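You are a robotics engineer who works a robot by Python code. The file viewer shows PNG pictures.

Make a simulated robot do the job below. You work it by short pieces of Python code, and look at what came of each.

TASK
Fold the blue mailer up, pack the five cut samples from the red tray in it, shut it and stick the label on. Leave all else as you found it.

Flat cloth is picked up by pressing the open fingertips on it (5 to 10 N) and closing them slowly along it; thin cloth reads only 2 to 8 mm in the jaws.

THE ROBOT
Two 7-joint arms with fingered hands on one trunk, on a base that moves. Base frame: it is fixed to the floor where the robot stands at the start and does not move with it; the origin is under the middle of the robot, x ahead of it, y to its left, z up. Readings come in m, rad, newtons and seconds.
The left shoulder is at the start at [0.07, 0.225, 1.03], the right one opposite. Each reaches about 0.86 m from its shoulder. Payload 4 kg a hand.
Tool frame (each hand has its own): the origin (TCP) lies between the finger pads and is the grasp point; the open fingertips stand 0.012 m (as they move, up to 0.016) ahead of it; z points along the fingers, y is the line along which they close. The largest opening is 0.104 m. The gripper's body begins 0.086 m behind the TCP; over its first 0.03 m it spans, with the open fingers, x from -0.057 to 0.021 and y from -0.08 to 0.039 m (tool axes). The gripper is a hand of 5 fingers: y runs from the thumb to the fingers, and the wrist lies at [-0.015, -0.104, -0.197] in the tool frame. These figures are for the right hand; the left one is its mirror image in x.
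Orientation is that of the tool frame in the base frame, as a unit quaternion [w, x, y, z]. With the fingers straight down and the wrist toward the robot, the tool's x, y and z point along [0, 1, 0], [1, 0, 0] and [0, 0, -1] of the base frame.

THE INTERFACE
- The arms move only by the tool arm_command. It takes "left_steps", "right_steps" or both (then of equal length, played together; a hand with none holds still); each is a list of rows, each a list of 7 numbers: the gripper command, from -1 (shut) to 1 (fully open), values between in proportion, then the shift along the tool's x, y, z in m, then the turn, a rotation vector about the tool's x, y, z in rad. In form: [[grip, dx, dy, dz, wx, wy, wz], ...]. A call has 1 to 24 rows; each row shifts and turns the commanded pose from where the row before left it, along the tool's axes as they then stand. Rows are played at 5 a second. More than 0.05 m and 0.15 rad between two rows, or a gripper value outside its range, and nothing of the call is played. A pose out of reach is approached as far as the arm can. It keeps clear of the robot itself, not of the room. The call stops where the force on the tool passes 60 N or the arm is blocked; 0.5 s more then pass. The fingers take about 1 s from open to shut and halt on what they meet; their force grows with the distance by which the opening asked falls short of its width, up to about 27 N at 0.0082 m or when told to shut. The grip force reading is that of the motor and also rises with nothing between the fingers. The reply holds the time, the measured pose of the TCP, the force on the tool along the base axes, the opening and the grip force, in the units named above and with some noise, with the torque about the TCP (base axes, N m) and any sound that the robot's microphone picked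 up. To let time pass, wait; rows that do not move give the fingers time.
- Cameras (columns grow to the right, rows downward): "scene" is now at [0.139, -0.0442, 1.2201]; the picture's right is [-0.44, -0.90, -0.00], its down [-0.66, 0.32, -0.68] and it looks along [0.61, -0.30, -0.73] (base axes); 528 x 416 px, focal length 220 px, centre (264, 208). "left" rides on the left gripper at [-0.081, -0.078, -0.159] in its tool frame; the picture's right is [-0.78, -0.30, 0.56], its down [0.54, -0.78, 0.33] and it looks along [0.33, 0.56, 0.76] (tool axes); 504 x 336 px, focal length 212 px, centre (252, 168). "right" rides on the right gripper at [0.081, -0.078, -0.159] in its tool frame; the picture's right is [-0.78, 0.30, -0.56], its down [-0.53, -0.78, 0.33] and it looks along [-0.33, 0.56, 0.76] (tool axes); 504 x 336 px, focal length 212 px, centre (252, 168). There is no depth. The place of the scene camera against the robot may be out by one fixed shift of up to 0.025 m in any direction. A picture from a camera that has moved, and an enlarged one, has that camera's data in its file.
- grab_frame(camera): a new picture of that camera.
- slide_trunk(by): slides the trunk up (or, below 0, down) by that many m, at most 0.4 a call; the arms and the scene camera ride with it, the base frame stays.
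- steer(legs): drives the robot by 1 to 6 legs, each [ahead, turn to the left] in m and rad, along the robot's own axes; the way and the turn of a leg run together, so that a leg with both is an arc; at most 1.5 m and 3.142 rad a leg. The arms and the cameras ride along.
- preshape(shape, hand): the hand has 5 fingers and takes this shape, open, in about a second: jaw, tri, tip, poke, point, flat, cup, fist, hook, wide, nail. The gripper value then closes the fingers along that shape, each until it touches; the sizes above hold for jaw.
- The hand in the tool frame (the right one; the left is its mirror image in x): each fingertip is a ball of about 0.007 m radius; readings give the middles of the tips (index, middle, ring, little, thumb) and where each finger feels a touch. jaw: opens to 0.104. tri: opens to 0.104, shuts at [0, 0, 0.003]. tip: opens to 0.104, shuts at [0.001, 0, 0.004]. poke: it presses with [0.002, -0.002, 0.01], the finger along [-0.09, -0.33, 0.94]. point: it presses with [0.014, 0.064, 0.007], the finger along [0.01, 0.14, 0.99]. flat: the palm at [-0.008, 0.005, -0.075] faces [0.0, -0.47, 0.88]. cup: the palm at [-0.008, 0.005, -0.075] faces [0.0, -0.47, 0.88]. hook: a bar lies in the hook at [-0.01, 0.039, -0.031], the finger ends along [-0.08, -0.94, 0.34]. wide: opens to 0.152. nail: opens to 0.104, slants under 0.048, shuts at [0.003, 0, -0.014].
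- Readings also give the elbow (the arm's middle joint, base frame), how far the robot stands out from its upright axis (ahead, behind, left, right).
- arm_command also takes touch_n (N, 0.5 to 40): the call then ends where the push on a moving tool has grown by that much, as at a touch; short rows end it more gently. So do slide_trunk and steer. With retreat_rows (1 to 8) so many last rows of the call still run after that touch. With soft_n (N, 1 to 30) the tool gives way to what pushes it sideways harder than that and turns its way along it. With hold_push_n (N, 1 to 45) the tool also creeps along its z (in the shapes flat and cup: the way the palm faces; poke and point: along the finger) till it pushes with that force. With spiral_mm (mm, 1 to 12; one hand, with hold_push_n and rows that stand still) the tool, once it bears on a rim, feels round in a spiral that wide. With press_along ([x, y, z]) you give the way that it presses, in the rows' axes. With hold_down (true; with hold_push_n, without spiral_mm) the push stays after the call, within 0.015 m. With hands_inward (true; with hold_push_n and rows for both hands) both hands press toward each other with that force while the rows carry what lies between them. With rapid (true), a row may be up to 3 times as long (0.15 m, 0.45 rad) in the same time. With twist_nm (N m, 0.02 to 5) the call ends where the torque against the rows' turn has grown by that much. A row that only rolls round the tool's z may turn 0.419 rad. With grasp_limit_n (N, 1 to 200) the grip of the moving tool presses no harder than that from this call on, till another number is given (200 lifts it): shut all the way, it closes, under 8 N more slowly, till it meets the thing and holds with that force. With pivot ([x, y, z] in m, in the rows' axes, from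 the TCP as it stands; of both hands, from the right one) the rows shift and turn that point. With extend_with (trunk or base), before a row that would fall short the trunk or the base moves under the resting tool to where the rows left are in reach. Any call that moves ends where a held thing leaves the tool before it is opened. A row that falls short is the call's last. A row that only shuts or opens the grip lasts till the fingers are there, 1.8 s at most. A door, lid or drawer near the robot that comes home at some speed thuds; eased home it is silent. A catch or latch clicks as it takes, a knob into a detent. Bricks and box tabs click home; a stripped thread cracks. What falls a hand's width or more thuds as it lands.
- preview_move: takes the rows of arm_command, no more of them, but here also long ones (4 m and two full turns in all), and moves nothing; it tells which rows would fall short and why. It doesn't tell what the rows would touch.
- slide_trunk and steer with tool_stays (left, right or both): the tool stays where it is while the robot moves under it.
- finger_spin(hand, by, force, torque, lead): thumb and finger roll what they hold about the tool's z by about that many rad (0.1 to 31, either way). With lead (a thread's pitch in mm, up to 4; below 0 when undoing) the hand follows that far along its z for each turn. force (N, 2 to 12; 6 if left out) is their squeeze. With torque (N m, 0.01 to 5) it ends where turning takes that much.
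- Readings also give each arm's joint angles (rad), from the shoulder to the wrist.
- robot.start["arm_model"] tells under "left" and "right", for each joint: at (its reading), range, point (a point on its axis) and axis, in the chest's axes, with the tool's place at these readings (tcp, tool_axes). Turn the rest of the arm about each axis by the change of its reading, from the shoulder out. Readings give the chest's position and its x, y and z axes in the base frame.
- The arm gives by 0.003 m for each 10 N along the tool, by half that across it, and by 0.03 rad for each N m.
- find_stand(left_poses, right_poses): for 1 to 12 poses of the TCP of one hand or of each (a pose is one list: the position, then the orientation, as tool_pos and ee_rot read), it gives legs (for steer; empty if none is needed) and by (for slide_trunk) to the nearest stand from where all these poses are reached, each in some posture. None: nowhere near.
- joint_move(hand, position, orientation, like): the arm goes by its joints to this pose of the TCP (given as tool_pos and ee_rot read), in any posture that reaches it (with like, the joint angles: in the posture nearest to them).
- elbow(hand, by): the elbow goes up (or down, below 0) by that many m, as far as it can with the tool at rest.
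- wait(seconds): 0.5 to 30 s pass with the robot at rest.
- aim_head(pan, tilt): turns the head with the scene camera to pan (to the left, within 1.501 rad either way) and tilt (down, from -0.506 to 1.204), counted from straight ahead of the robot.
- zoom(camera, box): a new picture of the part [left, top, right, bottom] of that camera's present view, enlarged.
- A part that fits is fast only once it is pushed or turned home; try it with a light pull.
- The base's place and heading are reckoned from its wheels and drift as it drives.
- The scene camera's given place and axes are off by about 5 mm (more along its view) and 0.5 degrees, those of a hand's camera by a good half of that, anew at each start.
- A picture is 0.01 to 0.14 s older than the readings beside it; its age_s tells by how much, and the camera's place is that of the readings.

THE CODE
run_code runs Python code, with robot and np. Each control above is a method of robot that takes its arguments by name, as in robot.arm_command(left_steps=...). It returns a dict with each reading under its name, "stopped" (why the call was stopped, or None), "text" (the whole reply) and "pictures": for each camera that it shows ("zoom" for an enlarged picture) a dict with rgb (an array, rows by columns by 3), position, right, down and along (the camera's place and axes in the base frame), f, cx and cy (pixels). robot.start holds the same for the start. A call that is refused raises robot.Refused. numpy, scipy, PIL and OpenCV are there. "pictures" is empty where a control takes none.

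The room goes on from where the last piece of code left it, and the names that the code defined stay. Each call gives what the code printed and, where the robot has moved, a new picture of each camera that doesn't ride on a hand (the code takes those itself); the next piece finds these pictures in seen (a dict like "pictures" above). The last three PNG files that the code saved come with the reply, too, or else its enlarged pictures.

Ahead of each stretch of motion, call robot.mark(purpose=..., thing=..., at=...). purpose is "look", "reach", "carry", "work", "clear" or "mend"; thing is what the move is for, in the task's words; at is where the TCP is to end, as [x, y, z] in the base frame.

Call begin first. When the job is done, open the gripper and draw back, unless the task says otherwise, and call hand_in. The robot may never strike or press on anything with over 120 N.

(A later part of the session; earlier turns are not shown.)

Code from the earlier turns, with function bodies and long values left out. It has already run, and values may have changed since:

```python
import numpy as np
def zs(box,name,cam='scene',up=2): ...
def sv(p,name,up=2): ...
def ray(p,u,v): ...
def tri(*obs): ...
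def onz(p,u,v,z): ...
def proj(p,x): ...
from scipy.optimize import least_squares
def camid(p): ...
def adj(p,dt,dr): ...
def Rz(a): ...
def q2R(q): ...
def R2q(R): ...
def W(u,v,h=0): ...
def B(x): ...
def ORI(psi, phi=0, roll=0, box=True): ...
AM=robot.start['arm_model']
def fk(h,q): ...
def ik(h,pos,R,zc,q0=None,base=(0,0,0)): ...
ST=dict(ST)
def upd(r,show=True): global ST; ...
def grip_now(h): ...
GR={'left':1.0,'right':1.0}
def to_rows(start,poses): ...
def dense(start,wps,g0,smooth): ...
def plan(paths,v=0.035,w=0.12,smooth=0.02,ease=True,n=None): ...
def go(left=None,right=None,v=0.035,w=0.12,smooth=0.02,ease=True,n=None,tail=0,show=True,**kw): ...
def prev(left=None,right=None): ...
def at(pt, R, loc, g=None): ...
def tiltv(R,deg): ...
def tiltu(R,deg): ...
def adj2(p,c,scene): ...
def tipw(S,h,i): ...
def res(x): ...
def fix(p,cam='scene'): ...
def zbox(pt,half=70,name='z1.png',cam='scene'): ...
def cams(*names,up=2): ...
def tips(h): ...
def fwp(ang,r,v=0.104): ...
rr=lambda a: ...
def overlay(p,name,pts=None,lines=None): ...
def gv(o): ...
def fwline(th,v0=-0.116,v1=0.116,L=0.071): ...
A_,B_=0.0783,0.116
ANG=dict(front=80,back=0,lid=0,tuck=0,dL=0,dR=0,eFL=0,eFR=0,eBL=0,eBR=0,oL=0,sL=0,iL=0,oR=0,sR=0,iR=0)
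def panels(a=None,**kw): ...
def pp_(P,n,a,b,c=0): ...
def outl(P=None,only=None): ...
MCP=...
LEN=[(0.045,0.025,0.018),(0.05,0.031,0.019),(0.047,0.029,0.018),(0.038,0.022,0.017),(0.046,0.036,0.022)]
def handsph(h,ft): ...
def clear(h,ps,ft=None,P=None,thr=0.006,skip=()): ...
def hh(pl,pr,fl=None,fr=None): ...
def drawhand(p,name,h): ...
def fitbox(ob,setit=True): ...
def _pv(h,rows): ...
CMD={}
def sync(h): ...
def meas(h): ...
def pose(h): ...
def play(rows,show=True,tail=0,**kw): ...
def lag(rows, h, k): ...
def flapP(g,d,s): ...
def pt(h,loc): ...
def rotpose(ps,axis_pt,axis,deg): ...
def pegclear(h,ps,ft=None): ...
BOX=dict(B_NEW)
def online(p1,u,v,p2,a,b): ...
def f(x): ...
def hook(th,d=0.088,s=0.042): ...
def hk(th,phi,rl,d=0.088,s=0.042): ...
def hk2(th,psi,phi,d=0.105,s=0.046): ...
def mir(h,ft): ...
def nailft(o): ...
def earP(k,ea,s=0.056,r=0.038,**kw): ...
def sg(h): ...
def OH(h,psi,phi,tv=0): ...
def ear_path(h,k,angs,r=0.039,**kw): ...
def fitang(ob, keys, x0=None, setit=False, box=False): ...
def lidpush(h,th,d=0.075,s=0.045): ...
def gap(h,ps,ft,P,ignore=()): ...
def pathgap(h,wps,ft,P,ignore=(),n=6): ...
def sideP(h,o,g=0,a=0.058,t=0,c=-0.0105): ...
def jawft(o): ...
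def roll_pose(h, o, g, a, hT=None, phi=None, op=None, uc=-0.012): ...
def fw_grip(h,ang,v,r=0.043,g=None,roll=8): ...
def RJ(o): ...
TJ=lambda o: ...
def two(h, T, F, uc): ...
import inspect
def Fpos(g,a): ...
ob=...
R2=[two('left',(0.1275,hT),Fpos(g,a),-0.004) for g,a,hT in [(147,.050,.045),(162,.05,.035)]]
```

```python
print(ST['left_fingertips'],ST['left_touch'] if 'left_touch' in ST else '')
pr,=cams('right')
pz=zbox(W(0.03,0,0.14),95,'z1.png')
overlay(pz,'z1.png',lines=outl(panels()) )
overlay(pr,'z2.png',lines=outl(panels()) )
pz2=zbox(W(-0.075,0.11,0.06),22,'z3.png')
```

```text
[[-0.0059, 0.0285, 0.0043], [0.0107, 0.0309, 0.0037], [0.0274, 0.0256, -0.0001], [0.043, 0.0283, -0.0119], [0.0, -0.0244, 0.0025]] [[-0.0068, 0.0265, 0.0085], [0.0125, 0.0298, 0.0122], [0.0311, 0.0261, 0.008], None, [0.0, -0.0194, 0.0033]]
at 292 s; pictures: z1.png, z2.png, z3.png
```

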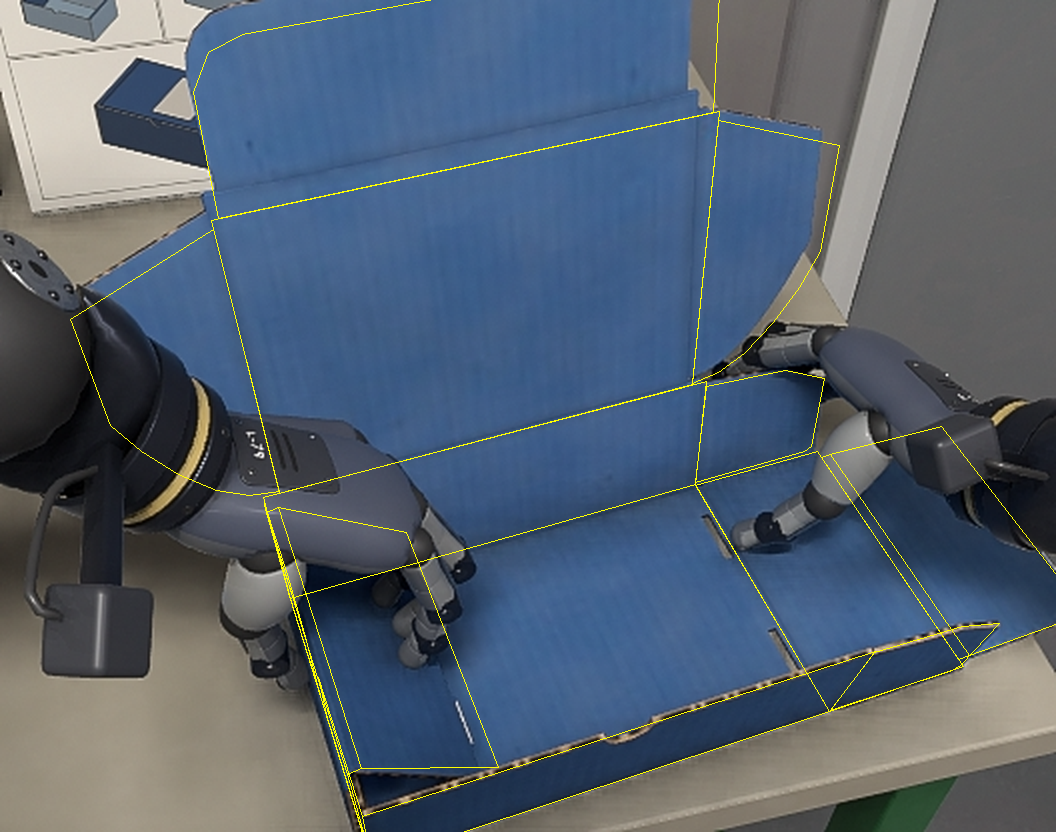

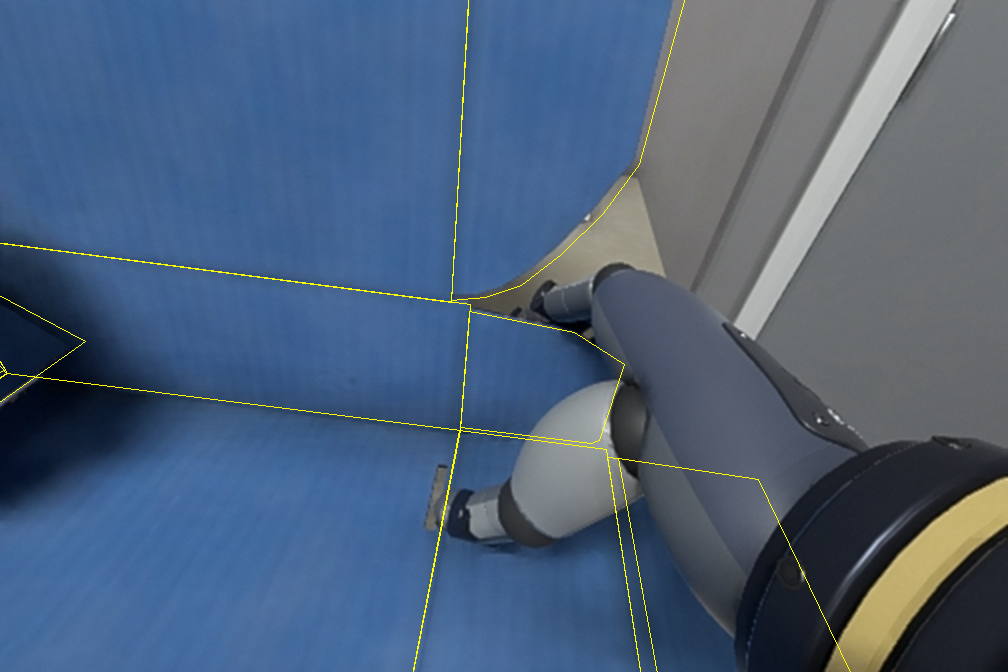

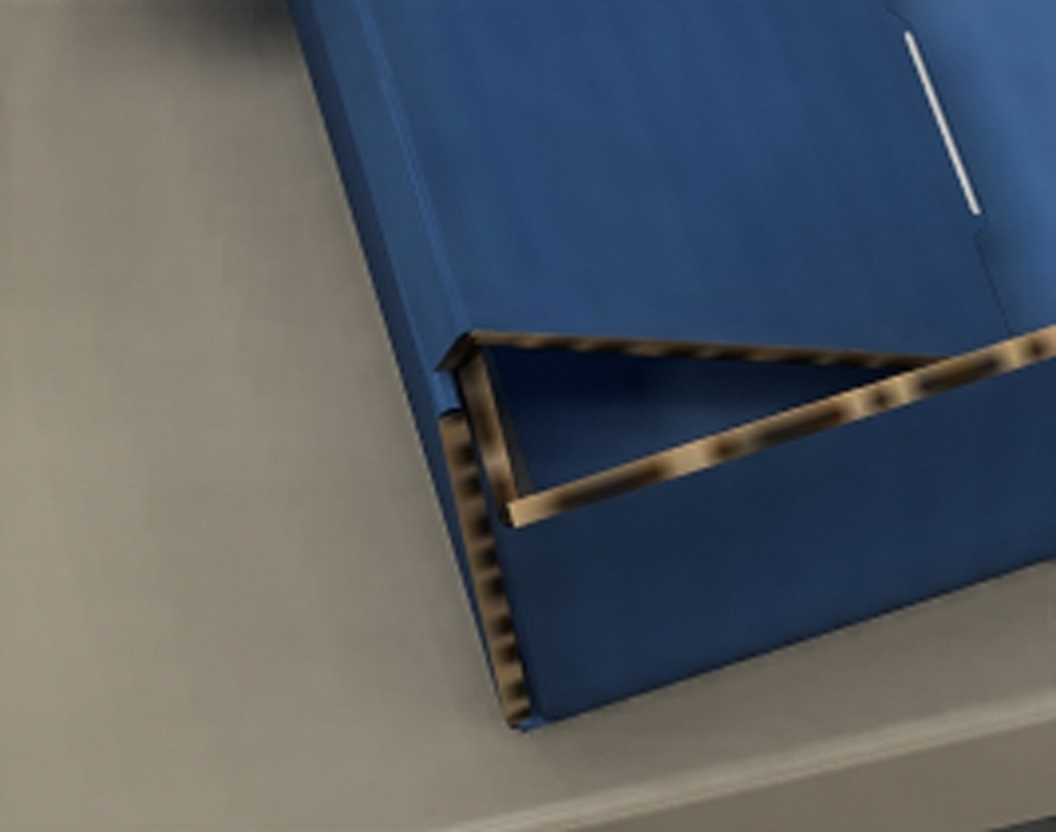

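```python
ANG.update(front=81,back=85,lid=-4,sL=50,iL=85)
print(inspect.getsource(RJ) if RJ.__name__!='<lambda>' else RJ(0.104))
tips('right');print(ST['right_fingertips'],MCP,LEN)
def wideft(o):
    if o<=0.104:return RJ(o)
    a=np.array(RJ(o));a[:,2]-=0.016*((o-0.104)/0.048)**1.3;return a.tolist()
def RW(u,v,h,psi,phi,tl):return (W(u,v,h),tiltu(ORI(psi,phi),tl))
q=np.array(ST['right_joint angles']);zc=ST['chest_position'][2] if 'chest_position' in ST else 1.21
print([k for k in ST if 'chest' in k],zc)
for tl in(20,32,45):
  for phi in(-8,0,8):
    for psi in(0,12):
        ps=RW(0,-0.15,0.045,psi,phi,tl);qq,e,m,el=ik('right',ps[0],ps[1],zc,q)
        print(tl,phi,psi,qq.round(2),round(e,2),round(m,2),el.round(2))
print(np.array(AM['right']['range']).round(2).tolist())
```

```text
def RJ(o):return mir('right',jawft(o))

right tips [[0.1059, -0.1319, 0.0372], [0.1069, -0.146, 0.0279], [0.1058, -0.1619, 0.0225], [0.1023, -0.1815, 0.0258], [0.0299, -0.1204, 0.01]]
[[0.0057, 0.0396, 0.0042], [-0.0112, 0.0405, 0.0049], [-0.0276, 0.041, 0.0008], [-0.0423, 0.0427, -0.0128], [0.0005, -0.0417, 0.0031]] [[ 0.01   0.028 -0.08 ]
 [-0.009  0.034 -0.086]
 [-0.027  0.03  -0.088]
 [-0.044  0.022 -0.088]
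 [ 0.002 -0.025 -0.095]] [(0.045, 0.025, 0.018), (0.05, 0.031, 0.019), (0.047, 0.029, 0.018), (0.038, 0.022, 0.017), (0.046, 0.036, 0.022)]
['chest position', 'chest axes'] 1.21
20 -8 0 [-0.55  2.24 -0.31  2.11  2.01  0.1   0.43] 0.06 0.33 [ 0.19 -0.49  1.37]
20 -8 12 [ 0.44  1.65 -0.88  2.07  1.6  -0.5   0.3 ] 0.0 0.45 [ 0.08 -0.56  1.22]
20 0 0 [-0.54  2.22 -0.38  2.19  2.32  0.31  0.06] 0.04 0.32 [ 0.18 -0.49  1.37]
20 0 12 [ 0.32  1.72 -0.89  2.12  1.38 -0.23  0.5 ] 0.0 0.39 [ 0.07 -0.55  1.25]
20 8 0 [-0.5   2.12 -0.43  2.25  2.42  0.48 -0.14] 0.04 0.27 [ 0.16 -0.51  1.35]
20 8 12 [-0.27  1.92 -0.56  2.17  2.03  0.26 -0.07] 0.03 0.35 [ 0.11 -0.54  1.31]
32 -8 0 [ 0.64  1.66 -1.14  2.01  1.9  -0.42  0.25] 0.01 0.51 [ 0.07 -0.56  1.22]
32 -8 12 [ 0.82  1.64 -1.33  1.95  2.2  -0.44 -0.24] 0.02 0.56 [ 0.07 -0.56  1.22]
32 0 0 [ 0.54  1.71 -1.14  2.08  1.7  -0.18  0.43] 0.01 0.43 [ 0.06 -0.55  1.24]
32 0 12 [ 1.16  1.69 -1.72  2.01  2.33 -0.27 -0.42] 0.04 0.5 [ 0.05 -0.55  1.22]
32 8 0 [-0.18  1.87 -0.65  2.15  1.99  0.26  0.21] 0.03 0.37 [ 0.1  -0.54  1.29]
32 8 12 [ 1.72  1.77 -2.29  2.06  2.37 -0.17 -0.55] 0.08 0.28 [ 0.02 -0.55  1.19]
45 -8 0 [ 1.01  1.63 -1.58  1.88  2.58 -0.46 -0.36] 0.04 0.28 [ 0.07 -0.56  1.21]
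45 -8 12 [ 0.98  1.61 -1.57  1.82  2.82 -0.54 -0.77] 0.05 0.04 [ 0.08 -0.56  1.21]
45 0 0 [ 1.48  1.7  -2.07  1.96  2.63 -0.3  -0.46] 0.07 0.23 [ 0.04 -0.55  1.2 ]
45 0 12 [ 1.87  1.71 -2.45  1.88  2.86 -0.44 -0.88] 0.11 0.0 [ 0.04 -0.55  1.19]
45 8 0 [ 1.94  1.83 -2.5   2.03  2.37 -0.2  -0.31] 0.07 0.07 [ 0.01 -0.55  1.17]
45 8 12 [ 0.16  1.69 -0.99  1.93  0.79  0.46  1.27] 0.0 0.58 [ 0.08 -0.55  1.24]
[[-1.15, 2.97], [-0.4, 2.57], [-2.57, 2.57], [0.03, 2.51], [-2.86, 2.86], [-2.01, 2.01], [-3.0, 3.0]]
at 292 s; pictures: none, as the robot has not moved
```

```python
def RI(u,v,h,phi,tl,ft,g):
    return at(W(u,v,h),tiltu(ORI(0,phi),tl),ft[0],g)
P=panels(back=82)
A1=RI(0.108,-0.146,0.046,12,34,RJ(0.085),gv(0.085))
A2=RI(0.100,-0.160,0.046,-7,38,RJ(0.104),1.0)
print(B(A1[0]),B(A2[0]))
print(clear('right',A1,RJ(0.085),P,0.012));print(clear('right',A2,RJ(0.104),P,0.012));print(clear('right',A2,wideft(0.152),P,0.012))
print(pathgap('right',[pose('right'),A1,A2],RJ(0.085),P))
for u,eb in((0.09,0),(0.075,17),(0.068,24)):
    A3=RI(u,-0.164,0.054,-7,38,wideft(0.152),1.0)
    print(u,B(A3[0]).round(3),B(A3[0]+A3[1]@wideft(0.152)[4]).round(3),clear('right',A3,wideft(0.152),panels(back=88,eBR=eb),0.012))
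A4=RI(0.068,-0.164,0.054,0,38,wideft(0.152),1.0)
print(B(A4[0]+A4[1]@wideft(0.152)[4]).round(3),clear('right',A4,wideft(0.152),panels(back=88,eBR=24),0.012))
prev(right=[A1,A2,A3,A4])
q=np.array(ST['right_joint angles'])
for A in(A1,A2,A3,A4):
    q,e,m,el=ik('right',A[0],A[1],1.21,q);print(q.round(2),round(e,2),round(m,2))
```

```text
[ 0.05891997 -0.14696007  0.03669361] [ 0.04180539 -0.17098807  0.05031847]
eBR/idx:4 eBR/ring:9
eBR/idx:-2 eBR/idxT:5 eBR/mid:8 eBR/midT:7 eBR/ring:9 eBR/ringT:9

[(-1, 'oR/thumb'), (-4, 'eBR/idx')]
0.09 [ 0.006 -0.167  0.048] [-0.076 -0.182  0.067] eFR/thumbT:9 eBR/idx:-4 eBR/idxT:-0 eBR/mid:1 eBR/midT:0 eBR/ring:4 eBR/ringT:3
0.075 [-0.009 -0.167  0.048] [-0.091 -0.182  0.067] eFR/thumb:8 eFR/thumbT:4 eBR/idx:-2 eBR/idxT:-1 eBR/mid:5 eBR/midT:3 eBR/ring:10 eBR/ringT:10
0.068 [-0.016 -0.167  0.048] [-0.098 -0.182  0.067] eFR/thumb:9 eFR/thumbT:6 eBR/idx:-2 eBR/idxT:-2 eBR/mid:6 eBR/midT:4
[-0.099 -0.169  0.051] eFR/thumb:-1 eFR/thumbT:2 eBR/idx:-3 eBR/idxT:-2 eBR/mid:5 eBR/midT:4 eBR/ringT:12
every row is in reach
right fingertips at the last pose, as now bent (base frame): [[0.439, -0.352, 0.904], [0.438, -0.366, 0.893], [0.438, -0.38, 0.886], [0.438, -0.401, 0.888], [0.358, -0.351, 0.902]]
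[-0.66  1.81 -0.12  2.    2.06  0.26  0.19] 0.03 0.49
[-0.64  2.   -0.19  1.79  0.43  0.39  2.01] 0.01 0.51
[-0.32  1.95 -0.53  1.96  0.46  0.34  1.88] 0.01 0.55
[-0.08  1.84 -0.74  2.03  0.68  0.22  1.55] 0.0 0.48
at 292 s; pictures: scene
```

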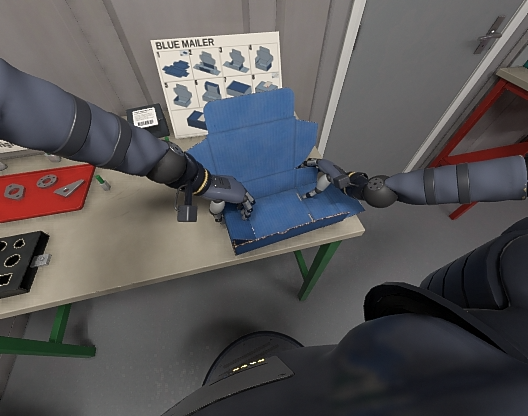

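```python
GR['left']=gv(0.041);sync('left');GR['right']=gv(0.066);sync('right')
L0=pose('left');print(B(L0[0]))
A2=RI(0.099,-0.161,0.048,-7,38,RJ(0.104),1.0)
robot.mark(purpose='mend',thing='front and back walls of the mailer (hold upright by the right ears)',at=A4[0].round(3).tolist())
rows=plan({'right':[A1,A2]},v=0.02,w=0.1)
N=len(rows['right']);rl=plan({'left':[(L0[0]+[0,0,-0.004],L0[1])]},n=3,ease=False)['left']
rows['left']=rl+[[GR['left'],0,0,0,0,0,0]]*(N-3)
r=play(rows)
r=upd(robot.preshape(shape='wide',hand='right'));GR['right']=1.0;CMD.pop('right',None)
print(ST['right_fingertips']);tips('right')
pl,pr=cams('left','right')
p=zbox(W(0,-0.12,0.06),70,'z1.png')
```

```text
[-0.00392811  0.10216164  0.0544963 ]
t 297.9 stopped: None
  left box [-0.0029  0.1018  0.0501] F [1.2, -0.3, 3.4] T [-0.11, 0.01, -0.01] op 0.0411 ff 1.9 q [ 2.1  -0.14 -2.53  1.69  0.3   0.28  1.62]
  right box [ 0.041  -0.1734  0.052 ] F [-0.4, -0.1, 0.9] T [0.01, 0.01, 0.01] op 0.0961 ff 0.1 q [ 1.28  1.57 -1.72  1.79  2.25 -0.53 -0.06]
   > left_touch: [[-0.0067, 0.0248, 0.0079], [0.0123, 0.0286, 0.0122], -, -, [-0.0005, -0.0203, 0.0029]]
   > left joints allow a turn about the tool's z of: [1.222, -0.873]
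   > right joints allow a turn about the tool's z of: [0.0, 0.0]
t 299.1 stopped: None
  left box [-0.0029  0.1018  0.0501] F [0.6, -0.3, 4.2] T [-0.1, 0.03, 0.01] op 0.0408 ff 1.5 q [ 2.1  -0.14 -2.53  1.69  0.3   0.28  1.62]
  right box [ 0.0405 -0.1736  0.0519] F [0.0, -0.5, -0.8] T [-0.01, 0.0, -0.01] op 0.1497 ff 0.1 q [ 1.29  1.58 -1.72  1.8   2.25 -0.52 -0.06]
   > left_touch: [[-0.006, 0.0248, 0.0079], [0.0134, 0.0288, 0.0121], -, -, [0.0003, -0.0199, 0.0041]]
[[0.0055, 0.0818, -0.0144], [-0.0112, 0.0817, -0.0116], [-0.0271, 0.0807, -0.0149], [-0.0433, 0.0718, -0.0307], [-0.0012, -0.0828, -0.0138]]
right tips [[0.1235, -0.172, 0.0587], [0.123, -0.1834, 0.0461], [0.1224, -0.198, 0.039], [0.1155, -0.2211, 0.0421], [-0.04, -0.1892, 0.07]]
at 299 s; pictures: scene, left.png, right.png, z1.png
```

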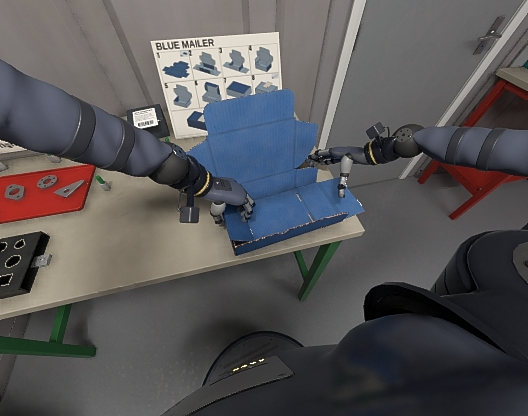

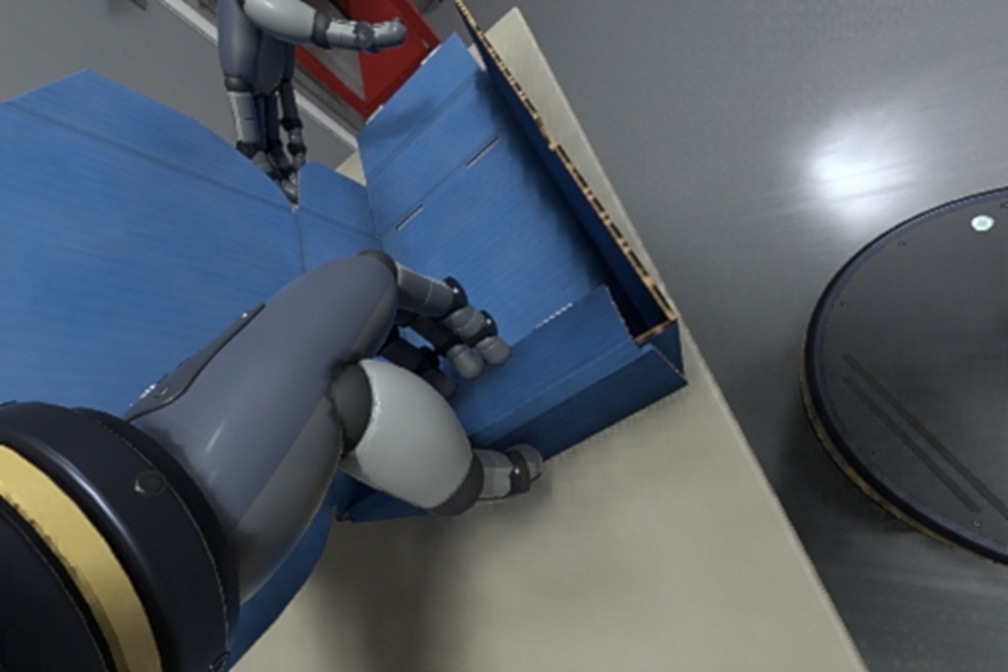

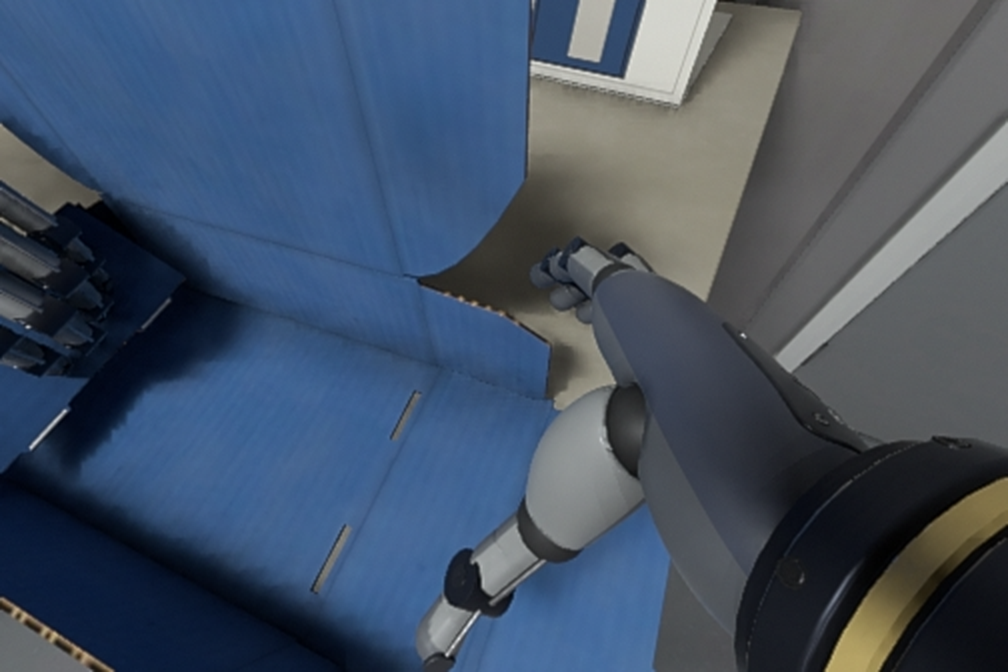

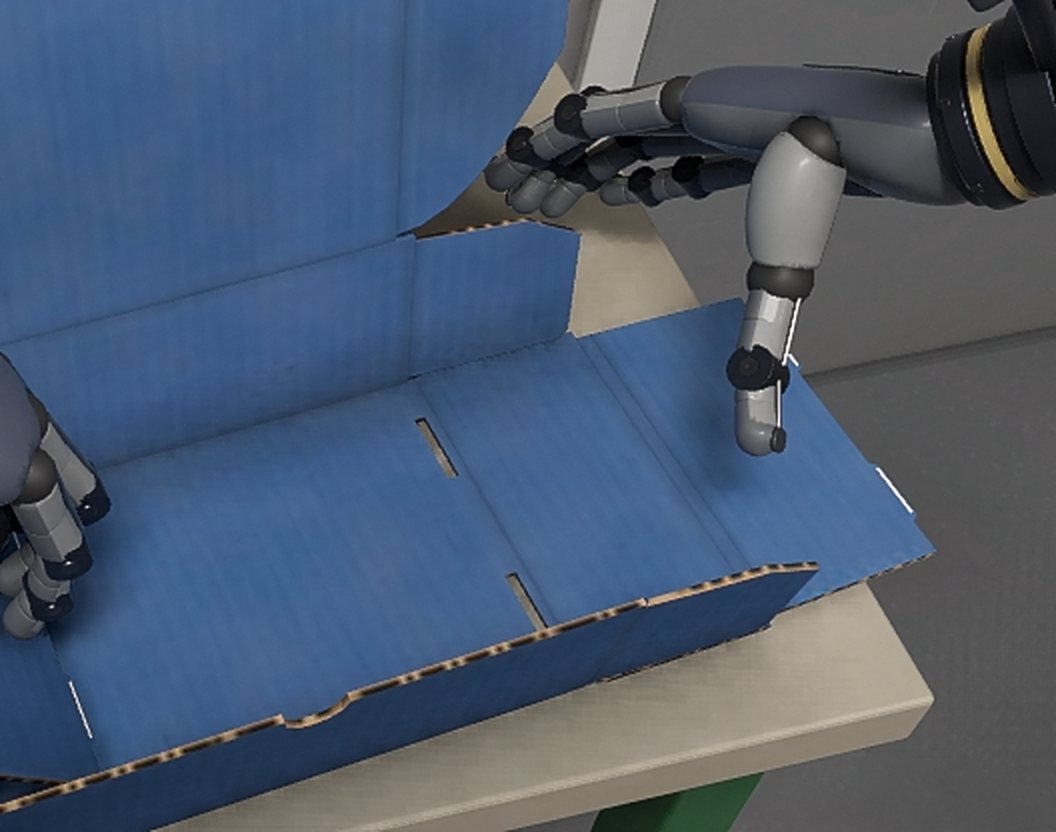

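```python
pz=p
ob=[(pr,406,415,'base',0.041,-0.112),(pr,331,558,'base',-0.041,-0.112),(pz,437,447,'base',0.041,-0.112),(pl,482,152,'base',-0.041,-0.112),(pl,409,218,'base',0.041,-0.112),(pl,686,382,'base',-A_-0.0015,B_,-0.0015),
(pl,677,318,'front',0.071,B_-0.001,-0.0015),(pz,645,603,'front',0.071,-B_+0.001,-0.0015),
(pr,407,276,'lid',0,-0.108),(pz,399,234,'lid',0,-0.108),(pl,297,207,'lid',0,-0.108),
(pl,607,286,'iL',0.0712,-0.0707,-0.003),(pr,186,281,'iL',0.0712,0.0707,-0.003),(pr,3,471,'iL',0.0712,-0.0707,-0.003)]
fitang(ob,['front','back','iL'],[82,80,85],box=True)
z1=zs([0,70,130,200],'z1.png','right');z2=zs([270,110,380,210],'z2.png','left');pz2=zbox(W(-0.075,0.11,0.06),22,'z3.png')
```

```text
{'front': np.float64(81.0), 'back': np.float64(83.7), 'iL': np.float64(93.5)} ('box', array([ 2.36, -0.11, -0.53])) res [-0.5 -0.9 -1.4 -0.   0.1 -1.6 -1.2 -1.9 -2.7 -2.1  0.2 -1.4 -0.4  0.9
  0.2  0.8 -3.1  0.6  1.3  0.9 -4.4  0.7 -0.5  3.5  2.5 -3.4 -2.   3.7]
at 299 s; pictures: z1.png, z2.png, z3.png
```

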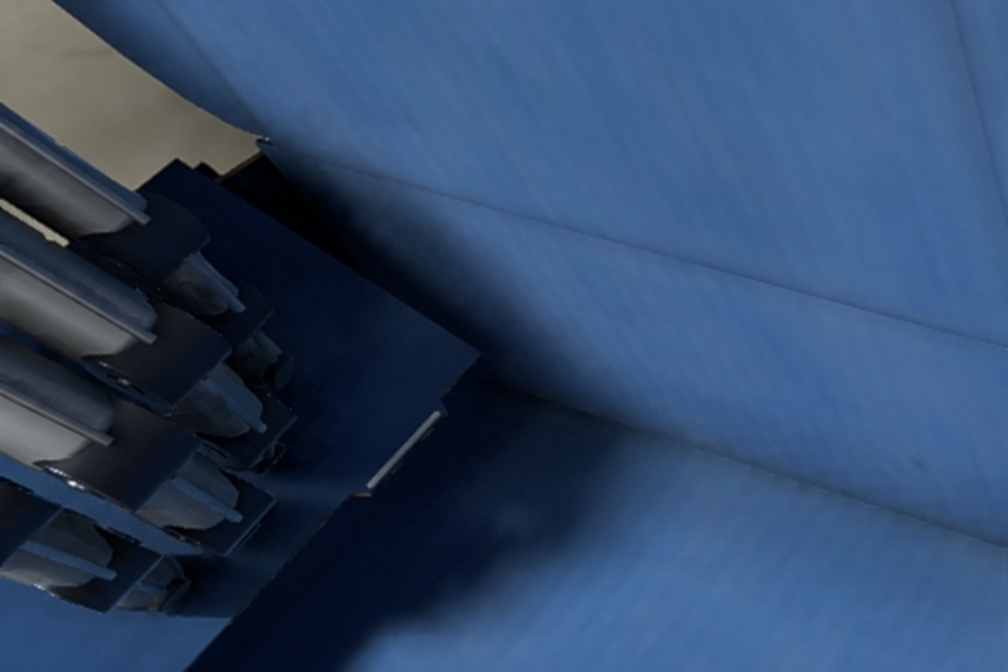

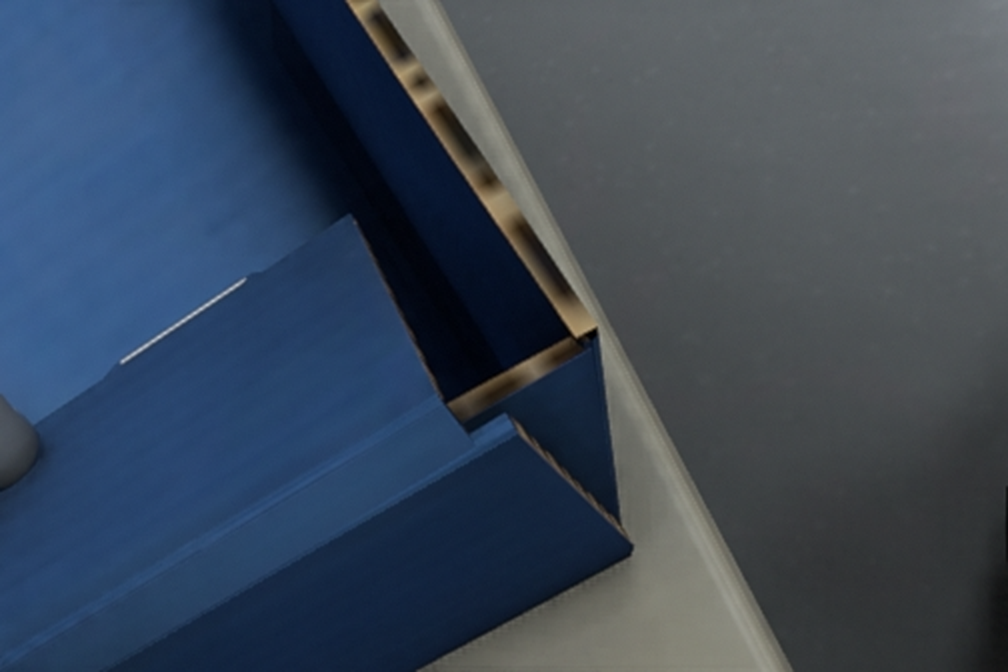

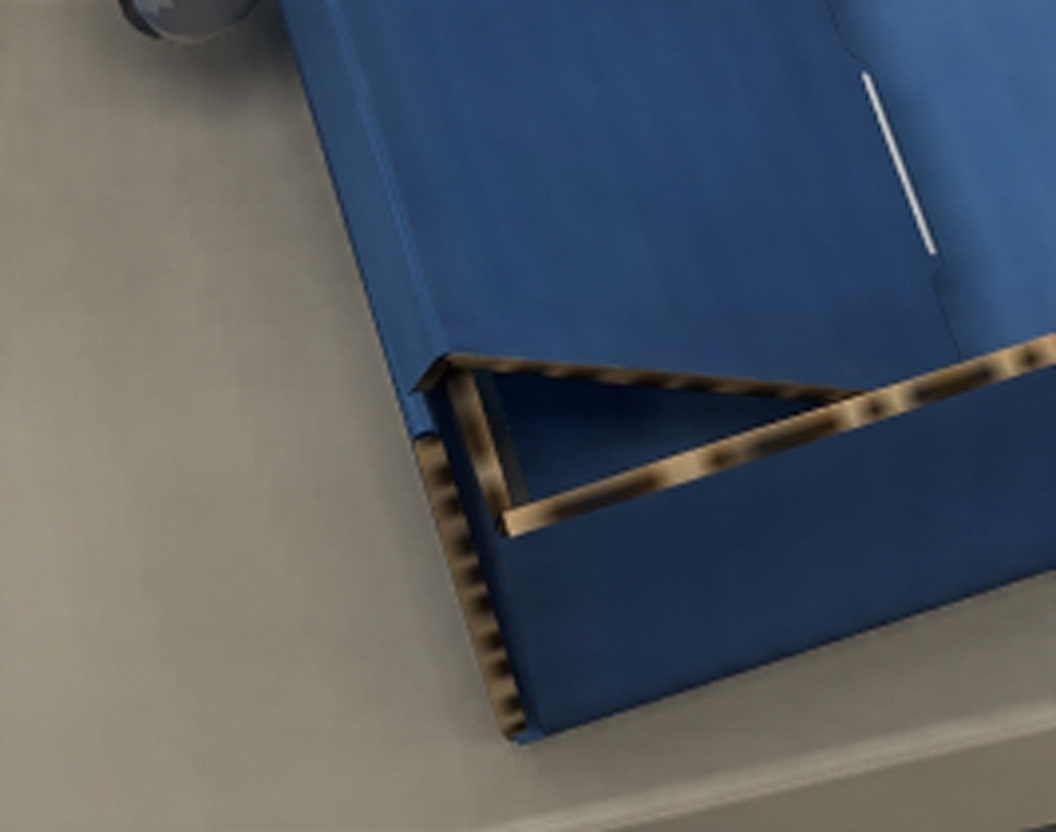

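```python
fitang(ob,['front','back','iL'],[82,80,85],box=True,setit=True)
tips('left');print(B(pose('left')[0]))
robot.mark(purpose='work',thing='left inner wall of the mailer',at=W(-0.004,0.112,0.032).round(3).tolist())
R2=[two('left',(0.127,0.044),(0.084,0.039),-0.006)]
r=go(left=R2,n=4,ease=False,tail=2,grasp_limit_n=20)
tips('left')
z1=zs([0,70,130,200],'z1.png','right');z2=zs([270,110,380,210],'z2.png','left');pz2=zbox(W(-0.075,0.11,0.06),22,'z3.png')
```

```text
{'front': np.float64(81.0), 'back': np.float64(83.7), 'iL': np.float64(93.5)} ('box', array([ 2.36, -0.11, -0.53])) res [-0.5 -0.9 -1.4 -0.   0.1 -1.6 -1.2 -1.9 -2.7 -2.1  0.2 -1.4 -0.4  0.9
  0.2  0.8 -3.1  0.6  1.3  0.9 -4.4  0.7 -0.5  3.5  2.5 -3.4 -2.   3.7]
left tips [[-0.0113, 0.0738, 0.0438], [0.0049, 0.0713, 0.0441], [0.0215, 0.0765, 0.0483], [0.0365, 0.0748, 0.0601], [-0.0064, 0.1291, 0.0491]]
[-0.00723027  0.10203435  0.0504963 ]
t 300.4 stopped: None
  left box [-0.0066  0.1004  0.048 ] F [-1.5, -1.2, 10.9] T [-0.28, 0.03, -0.03] op 0.0411 ff 4.4 q [ 2.09 -0.15 -2.52  1.67  0.15  0.3   1.76]
  right box [ 0.0383 -0.1709  0.053 ] F [-0.8, -0.9, 0.1] T [-0.03, -0.03, -0.04] op 0.1519 ff 0.1 q [ 1.28  1.58 -1.73  1.79  2.25 -0.52 -0.07]
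   > left_mean force: [-0.88, -1.22, 12.16]
   > left_touch: [[-0.0065, 0.0261, 0.0103], [0.0117, 0.029, 0.0117], -, -, [-0.0011, -0.0188, 0.002]]
   > right_mean force: [0.02, 0.12, 0.17]
   > left joints allow a turn about the tool's z of: [1.396, -0.524]
left tips [[-0.0119, 0.0736, 0.0411], [0.0043, 0.0706, 0.0408], [0.0208, 0.0749, 0.0455], [0.0358, 0.0726, 0.0573], [-0.008, 0.1249, 0.0474]]
at 300 s; pictures: scene, z1.png, z2.png, z3.png
```

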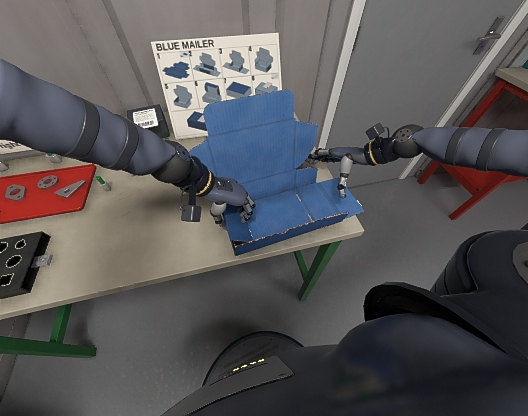

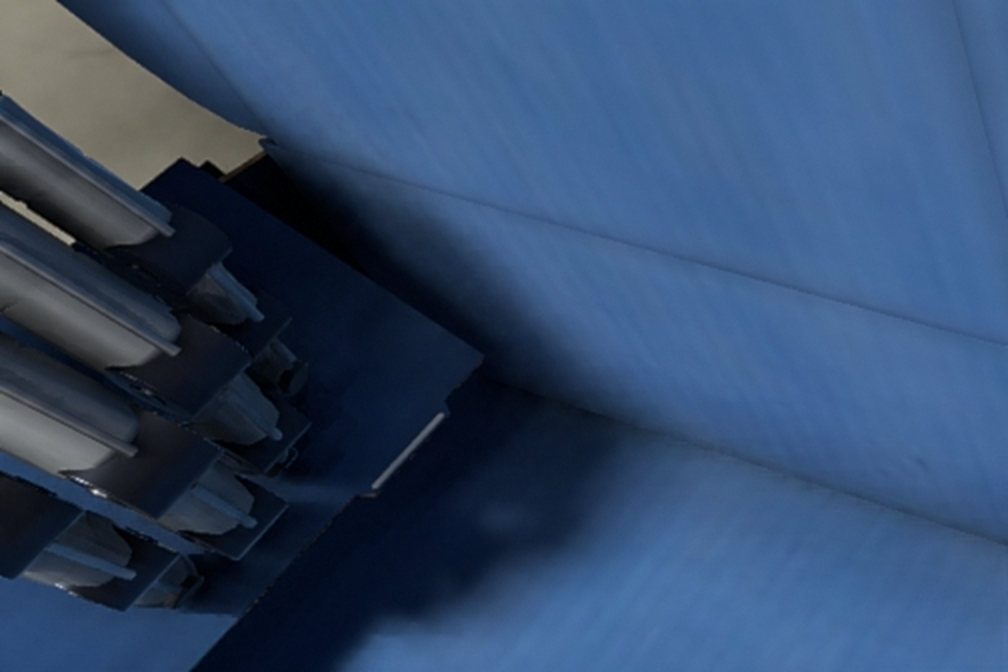

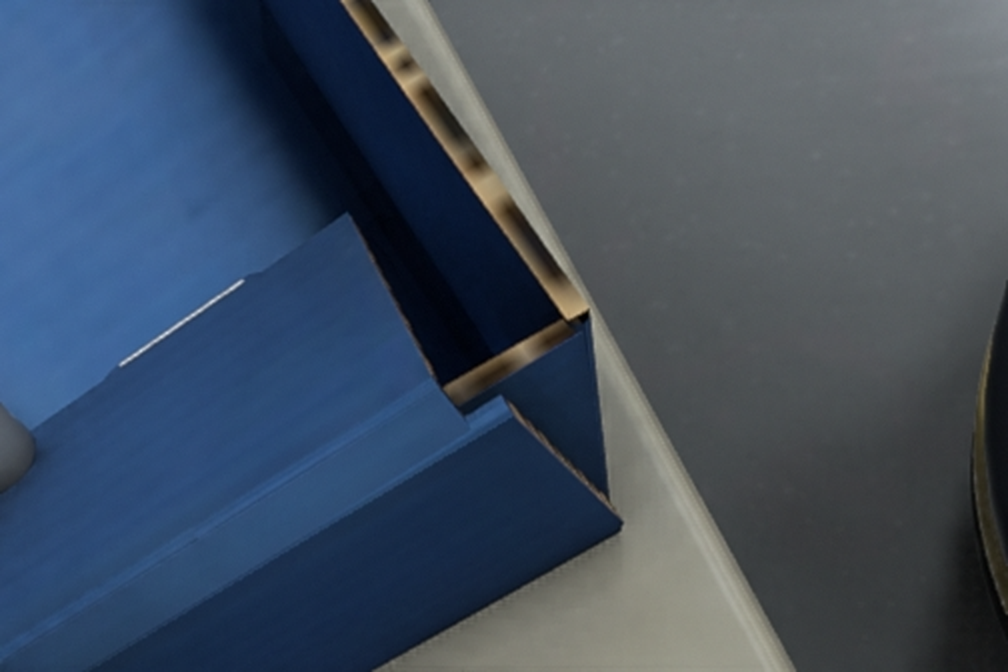

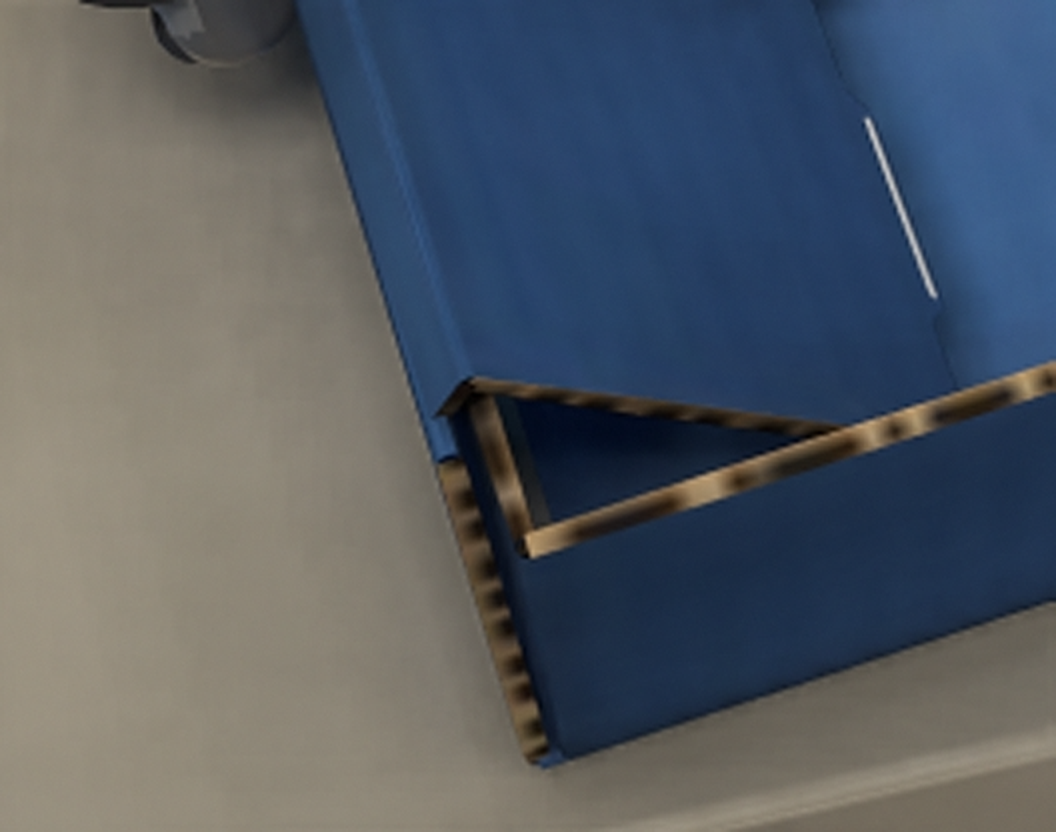

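```python
WF=ST['right_fingertips'];ANG.update(front=81,back=84)
A3a=RI(0.095,-0.165,0.055,-8,38,WF,1.0);A3=RI(0.067,-0.163,0.054,-8,38,WF,1.0);A4=RI(0.067,-0.163,0.054,0,38,WF,1.0)
for A,eb in((A3a,0),(A3,24),(A4,24)):print(B(A[0]+A[1]@WF[4]).round(3),clear('right',A,WF,panels(back=86,eBR=eb),0.012))
robot.mark(purpose='mend',thing='front and back walls of the mailer (hold upright by the right ears)',at=A4[0].round(3).tolist())
r=go(right=[A3a,A3],v=0.014)
tips('right')
pr,=cams('right');pz=zbox(W(0,-0.12,0.06),70,'z1.png')
```

```text
[-0.071 -0.186  0.071] eBR/idx:-1 eBR/idxT:3 eBR/mid:4 eBR/midT:3 eBR/ring:8 eBR/ringT:7
[-0.099 -0.184  0.07 ] eFR/thumbT:9 eBR/idx:-6 eBR/idxT:-5 eBR/mid:4 eBR/midT:2 eBR/ring:11 eBR/ringT:9
[-0.101 -0.17   0.051] eFR/thumb:1 eFR/thumbT:4 eBR/idx:-7 eBR/idxT:-5 eBR/mid:3 eBR/midT:1 eBR/ring:10 eBR/ringT:9
t 302.1 stopped: None
  left box [-0.0066  0.1003  0.0479] F [-1.9, -1.6, 12.1] T [-0.25, 0.02, -0.01] op 0.041 ff 5.1 q [ 2.09 -0.15 -2.52  1.67  0.15  0.3   1.76]
  right box [-0.0177 -0.1673  0.048 ] F [0.5, -0.7, -0.3] T [0.01, 0.01, 0.0] op 0.1519 ff 0.0 q [ 1.24  1.72 -1.75  1.96  2.25 -0.46 -0.1 ]
   > left_touch: [[-0.007, 0.0272, 0.0089], [0.0109, 0.029, 0.0118], -, -, [-0.0007, -0.0186, 0.0012]]
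   > right_touch: [[0.0086, 0.0763, -0.0169], -, -, -, -]
   > right joints allow a turn about the tool's z of: [0.0, 0.0]
right tips [[0.0663, -0.1651, 0.0546], [0.0664, -0.1777, 0.0437], [0.0678, -0.1923, 0.0358], [0.0638, -0.2192, 0.0403], [-0.0992, -0.184, 0.0683]]
at 302 s; pictures: scene, right.png, z1.png
```

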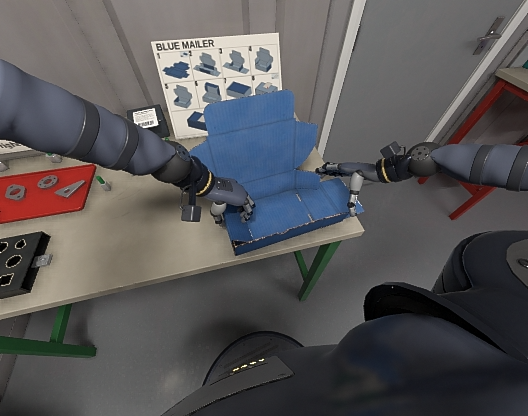

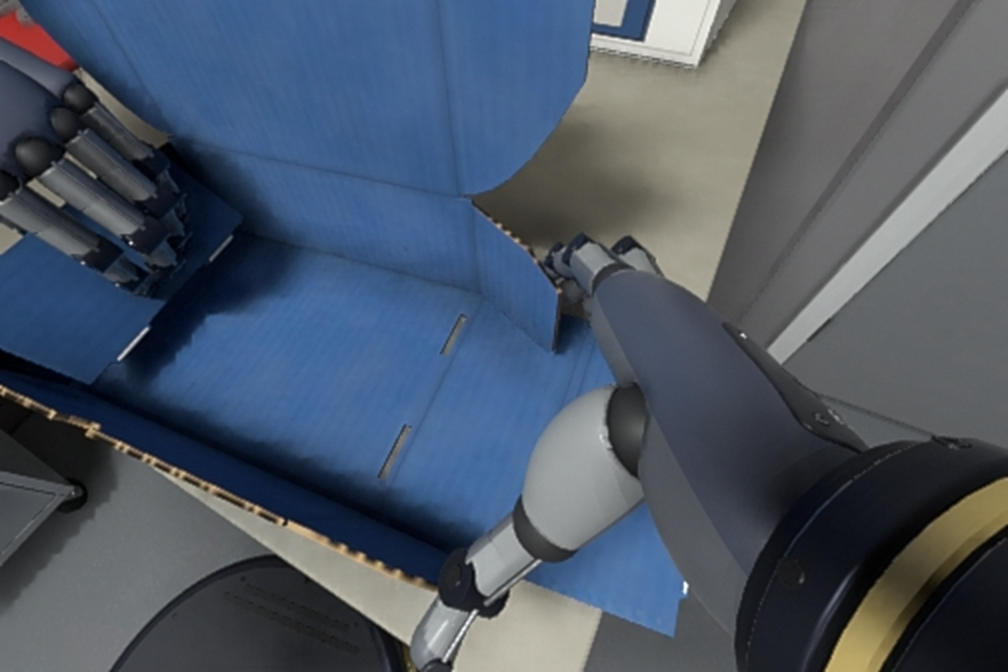

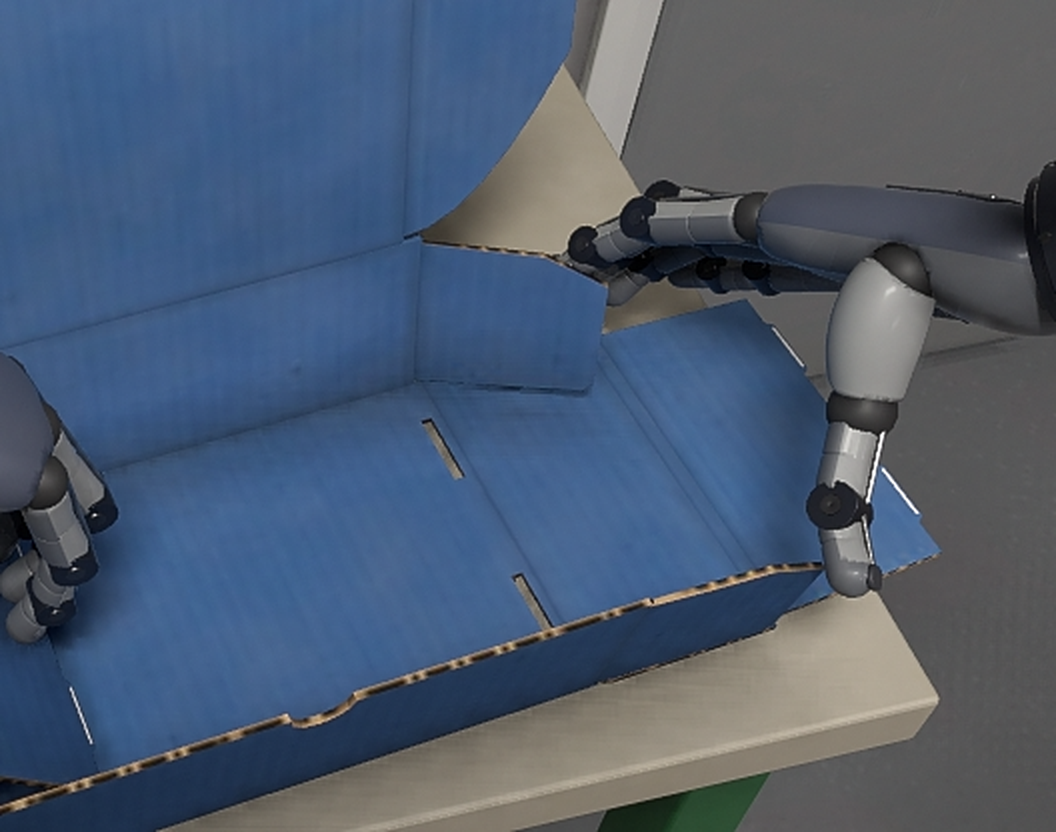

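```python
def RI2(ui,vi,hi,ut,vt,ht,tl):
    # index tip and thumb tip given; solve heading, pitch and opening
    def f(x):
        ft=wideft(x[2]);R=tiltu(ORI(x[0],x[1]),tl);return Rz(-BOX['a'])@R@(np.array(ft[0])-ft[4])-np.array([ui-ut,vi-vt,hi-ht])
    x=least_squares(f,[0,0,0.14],x_scale=[10,10,.01]).x;ft=wideft(x[2]);print(x.round(3))
    return at(W(ui,vi,hi),tiltu(ORI(x[0],x[1]),tl),ft[0],min(1,2*x[2]/0.152-1)),ft
A4,f4=RI2(0.067,-0.160,0.054,-0.098,-0.164,0.054,38)
A5,f5=RI2(0.064,-0.156,0.055,-0.074,-0.158,0.056,38)
print(clear('right',A4,f4,panels(back=84,eBR=30),0.012));print(clear('right',A5,f5,panels(back=90,front=90,eBR=32,eFR=18),0.012))
Lr=two('left',(0.128,0.053),(0.067,0.056),-0.006)
r=go(right=[A4],v=0.012,w=0.06,show=False)
r=go(right=[A5],left=[Lr],n=6,tail=1)
tips('right');tips('left')
pl,pr=cams('left','right');pz=zbox(W(0,-0.02,0.06),85,'z1.png')
```

```text
[-0.989 -0.508  0.15 ]
[-2.093 -0.424  0.123]
eFR/thumb:-2 eFR/thumbT:1 eBR/idx:-5 eBR/idxT:-3 eBR/mid:6 eBR/midT:4
eFR/thumb:-1 eFR/thumbT:-1 eBR/idx:-2 eBR/idxT:-1 eBR/mid:8 eBR/midT:5
t 305.2 stopped: None
  left box [-0.006   0.0976  0.0583] F [0.1, -0.1, 0.3] T [-0.03, -0.03, -0.01] op 0.0467 ff 0.1 q [ 2.    0.03 -2.41  1.72  0.04  0.25  1.73]
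  right box [-0.0056 -0.1583  0.0519] F [0.2, -1.3, 0.5] T [-0.01, 0.02, 0.03] op 0.1458 ff 4.8 q [ 1.15  1.73 -1.7   2.05  2.07 -0.27  0.1 ]
   > left_touch: [-, [0.009, 0.03, 0.0114], -, -, [-0.0008, -0.024, 0.0028]]
   > right_touch: [[0.0082, 0.0709, -0.0119], -, -, -, [0.0004, -0.0632, -0.0132]]
   > left joints allow a turn about the tool's z of: [1.92, -1.222]
   > right joints allow a turn about the tool's z of: [0.0, 0.0]
right tips [[0.0715, -0.1616, 0.0617], [0.0725, -0.1748, 0.0509], [0.0671, -0.187, 0.0411], [0.0637, -0.2131, 0.0468], [-0.084, -0.1629, 0.0621]]
left tips [[-0.0106, 0.0666, 0.0567], [0.0046, 0.0661, 0.0553], [0.0221, 0.0686, 0.0604], [0.0368, 0.0679, 0.0721], [-0.0061, 0.1276, 0.0543]]
at 305 s; pictures: scene, left.png, right.png, z1.png
```

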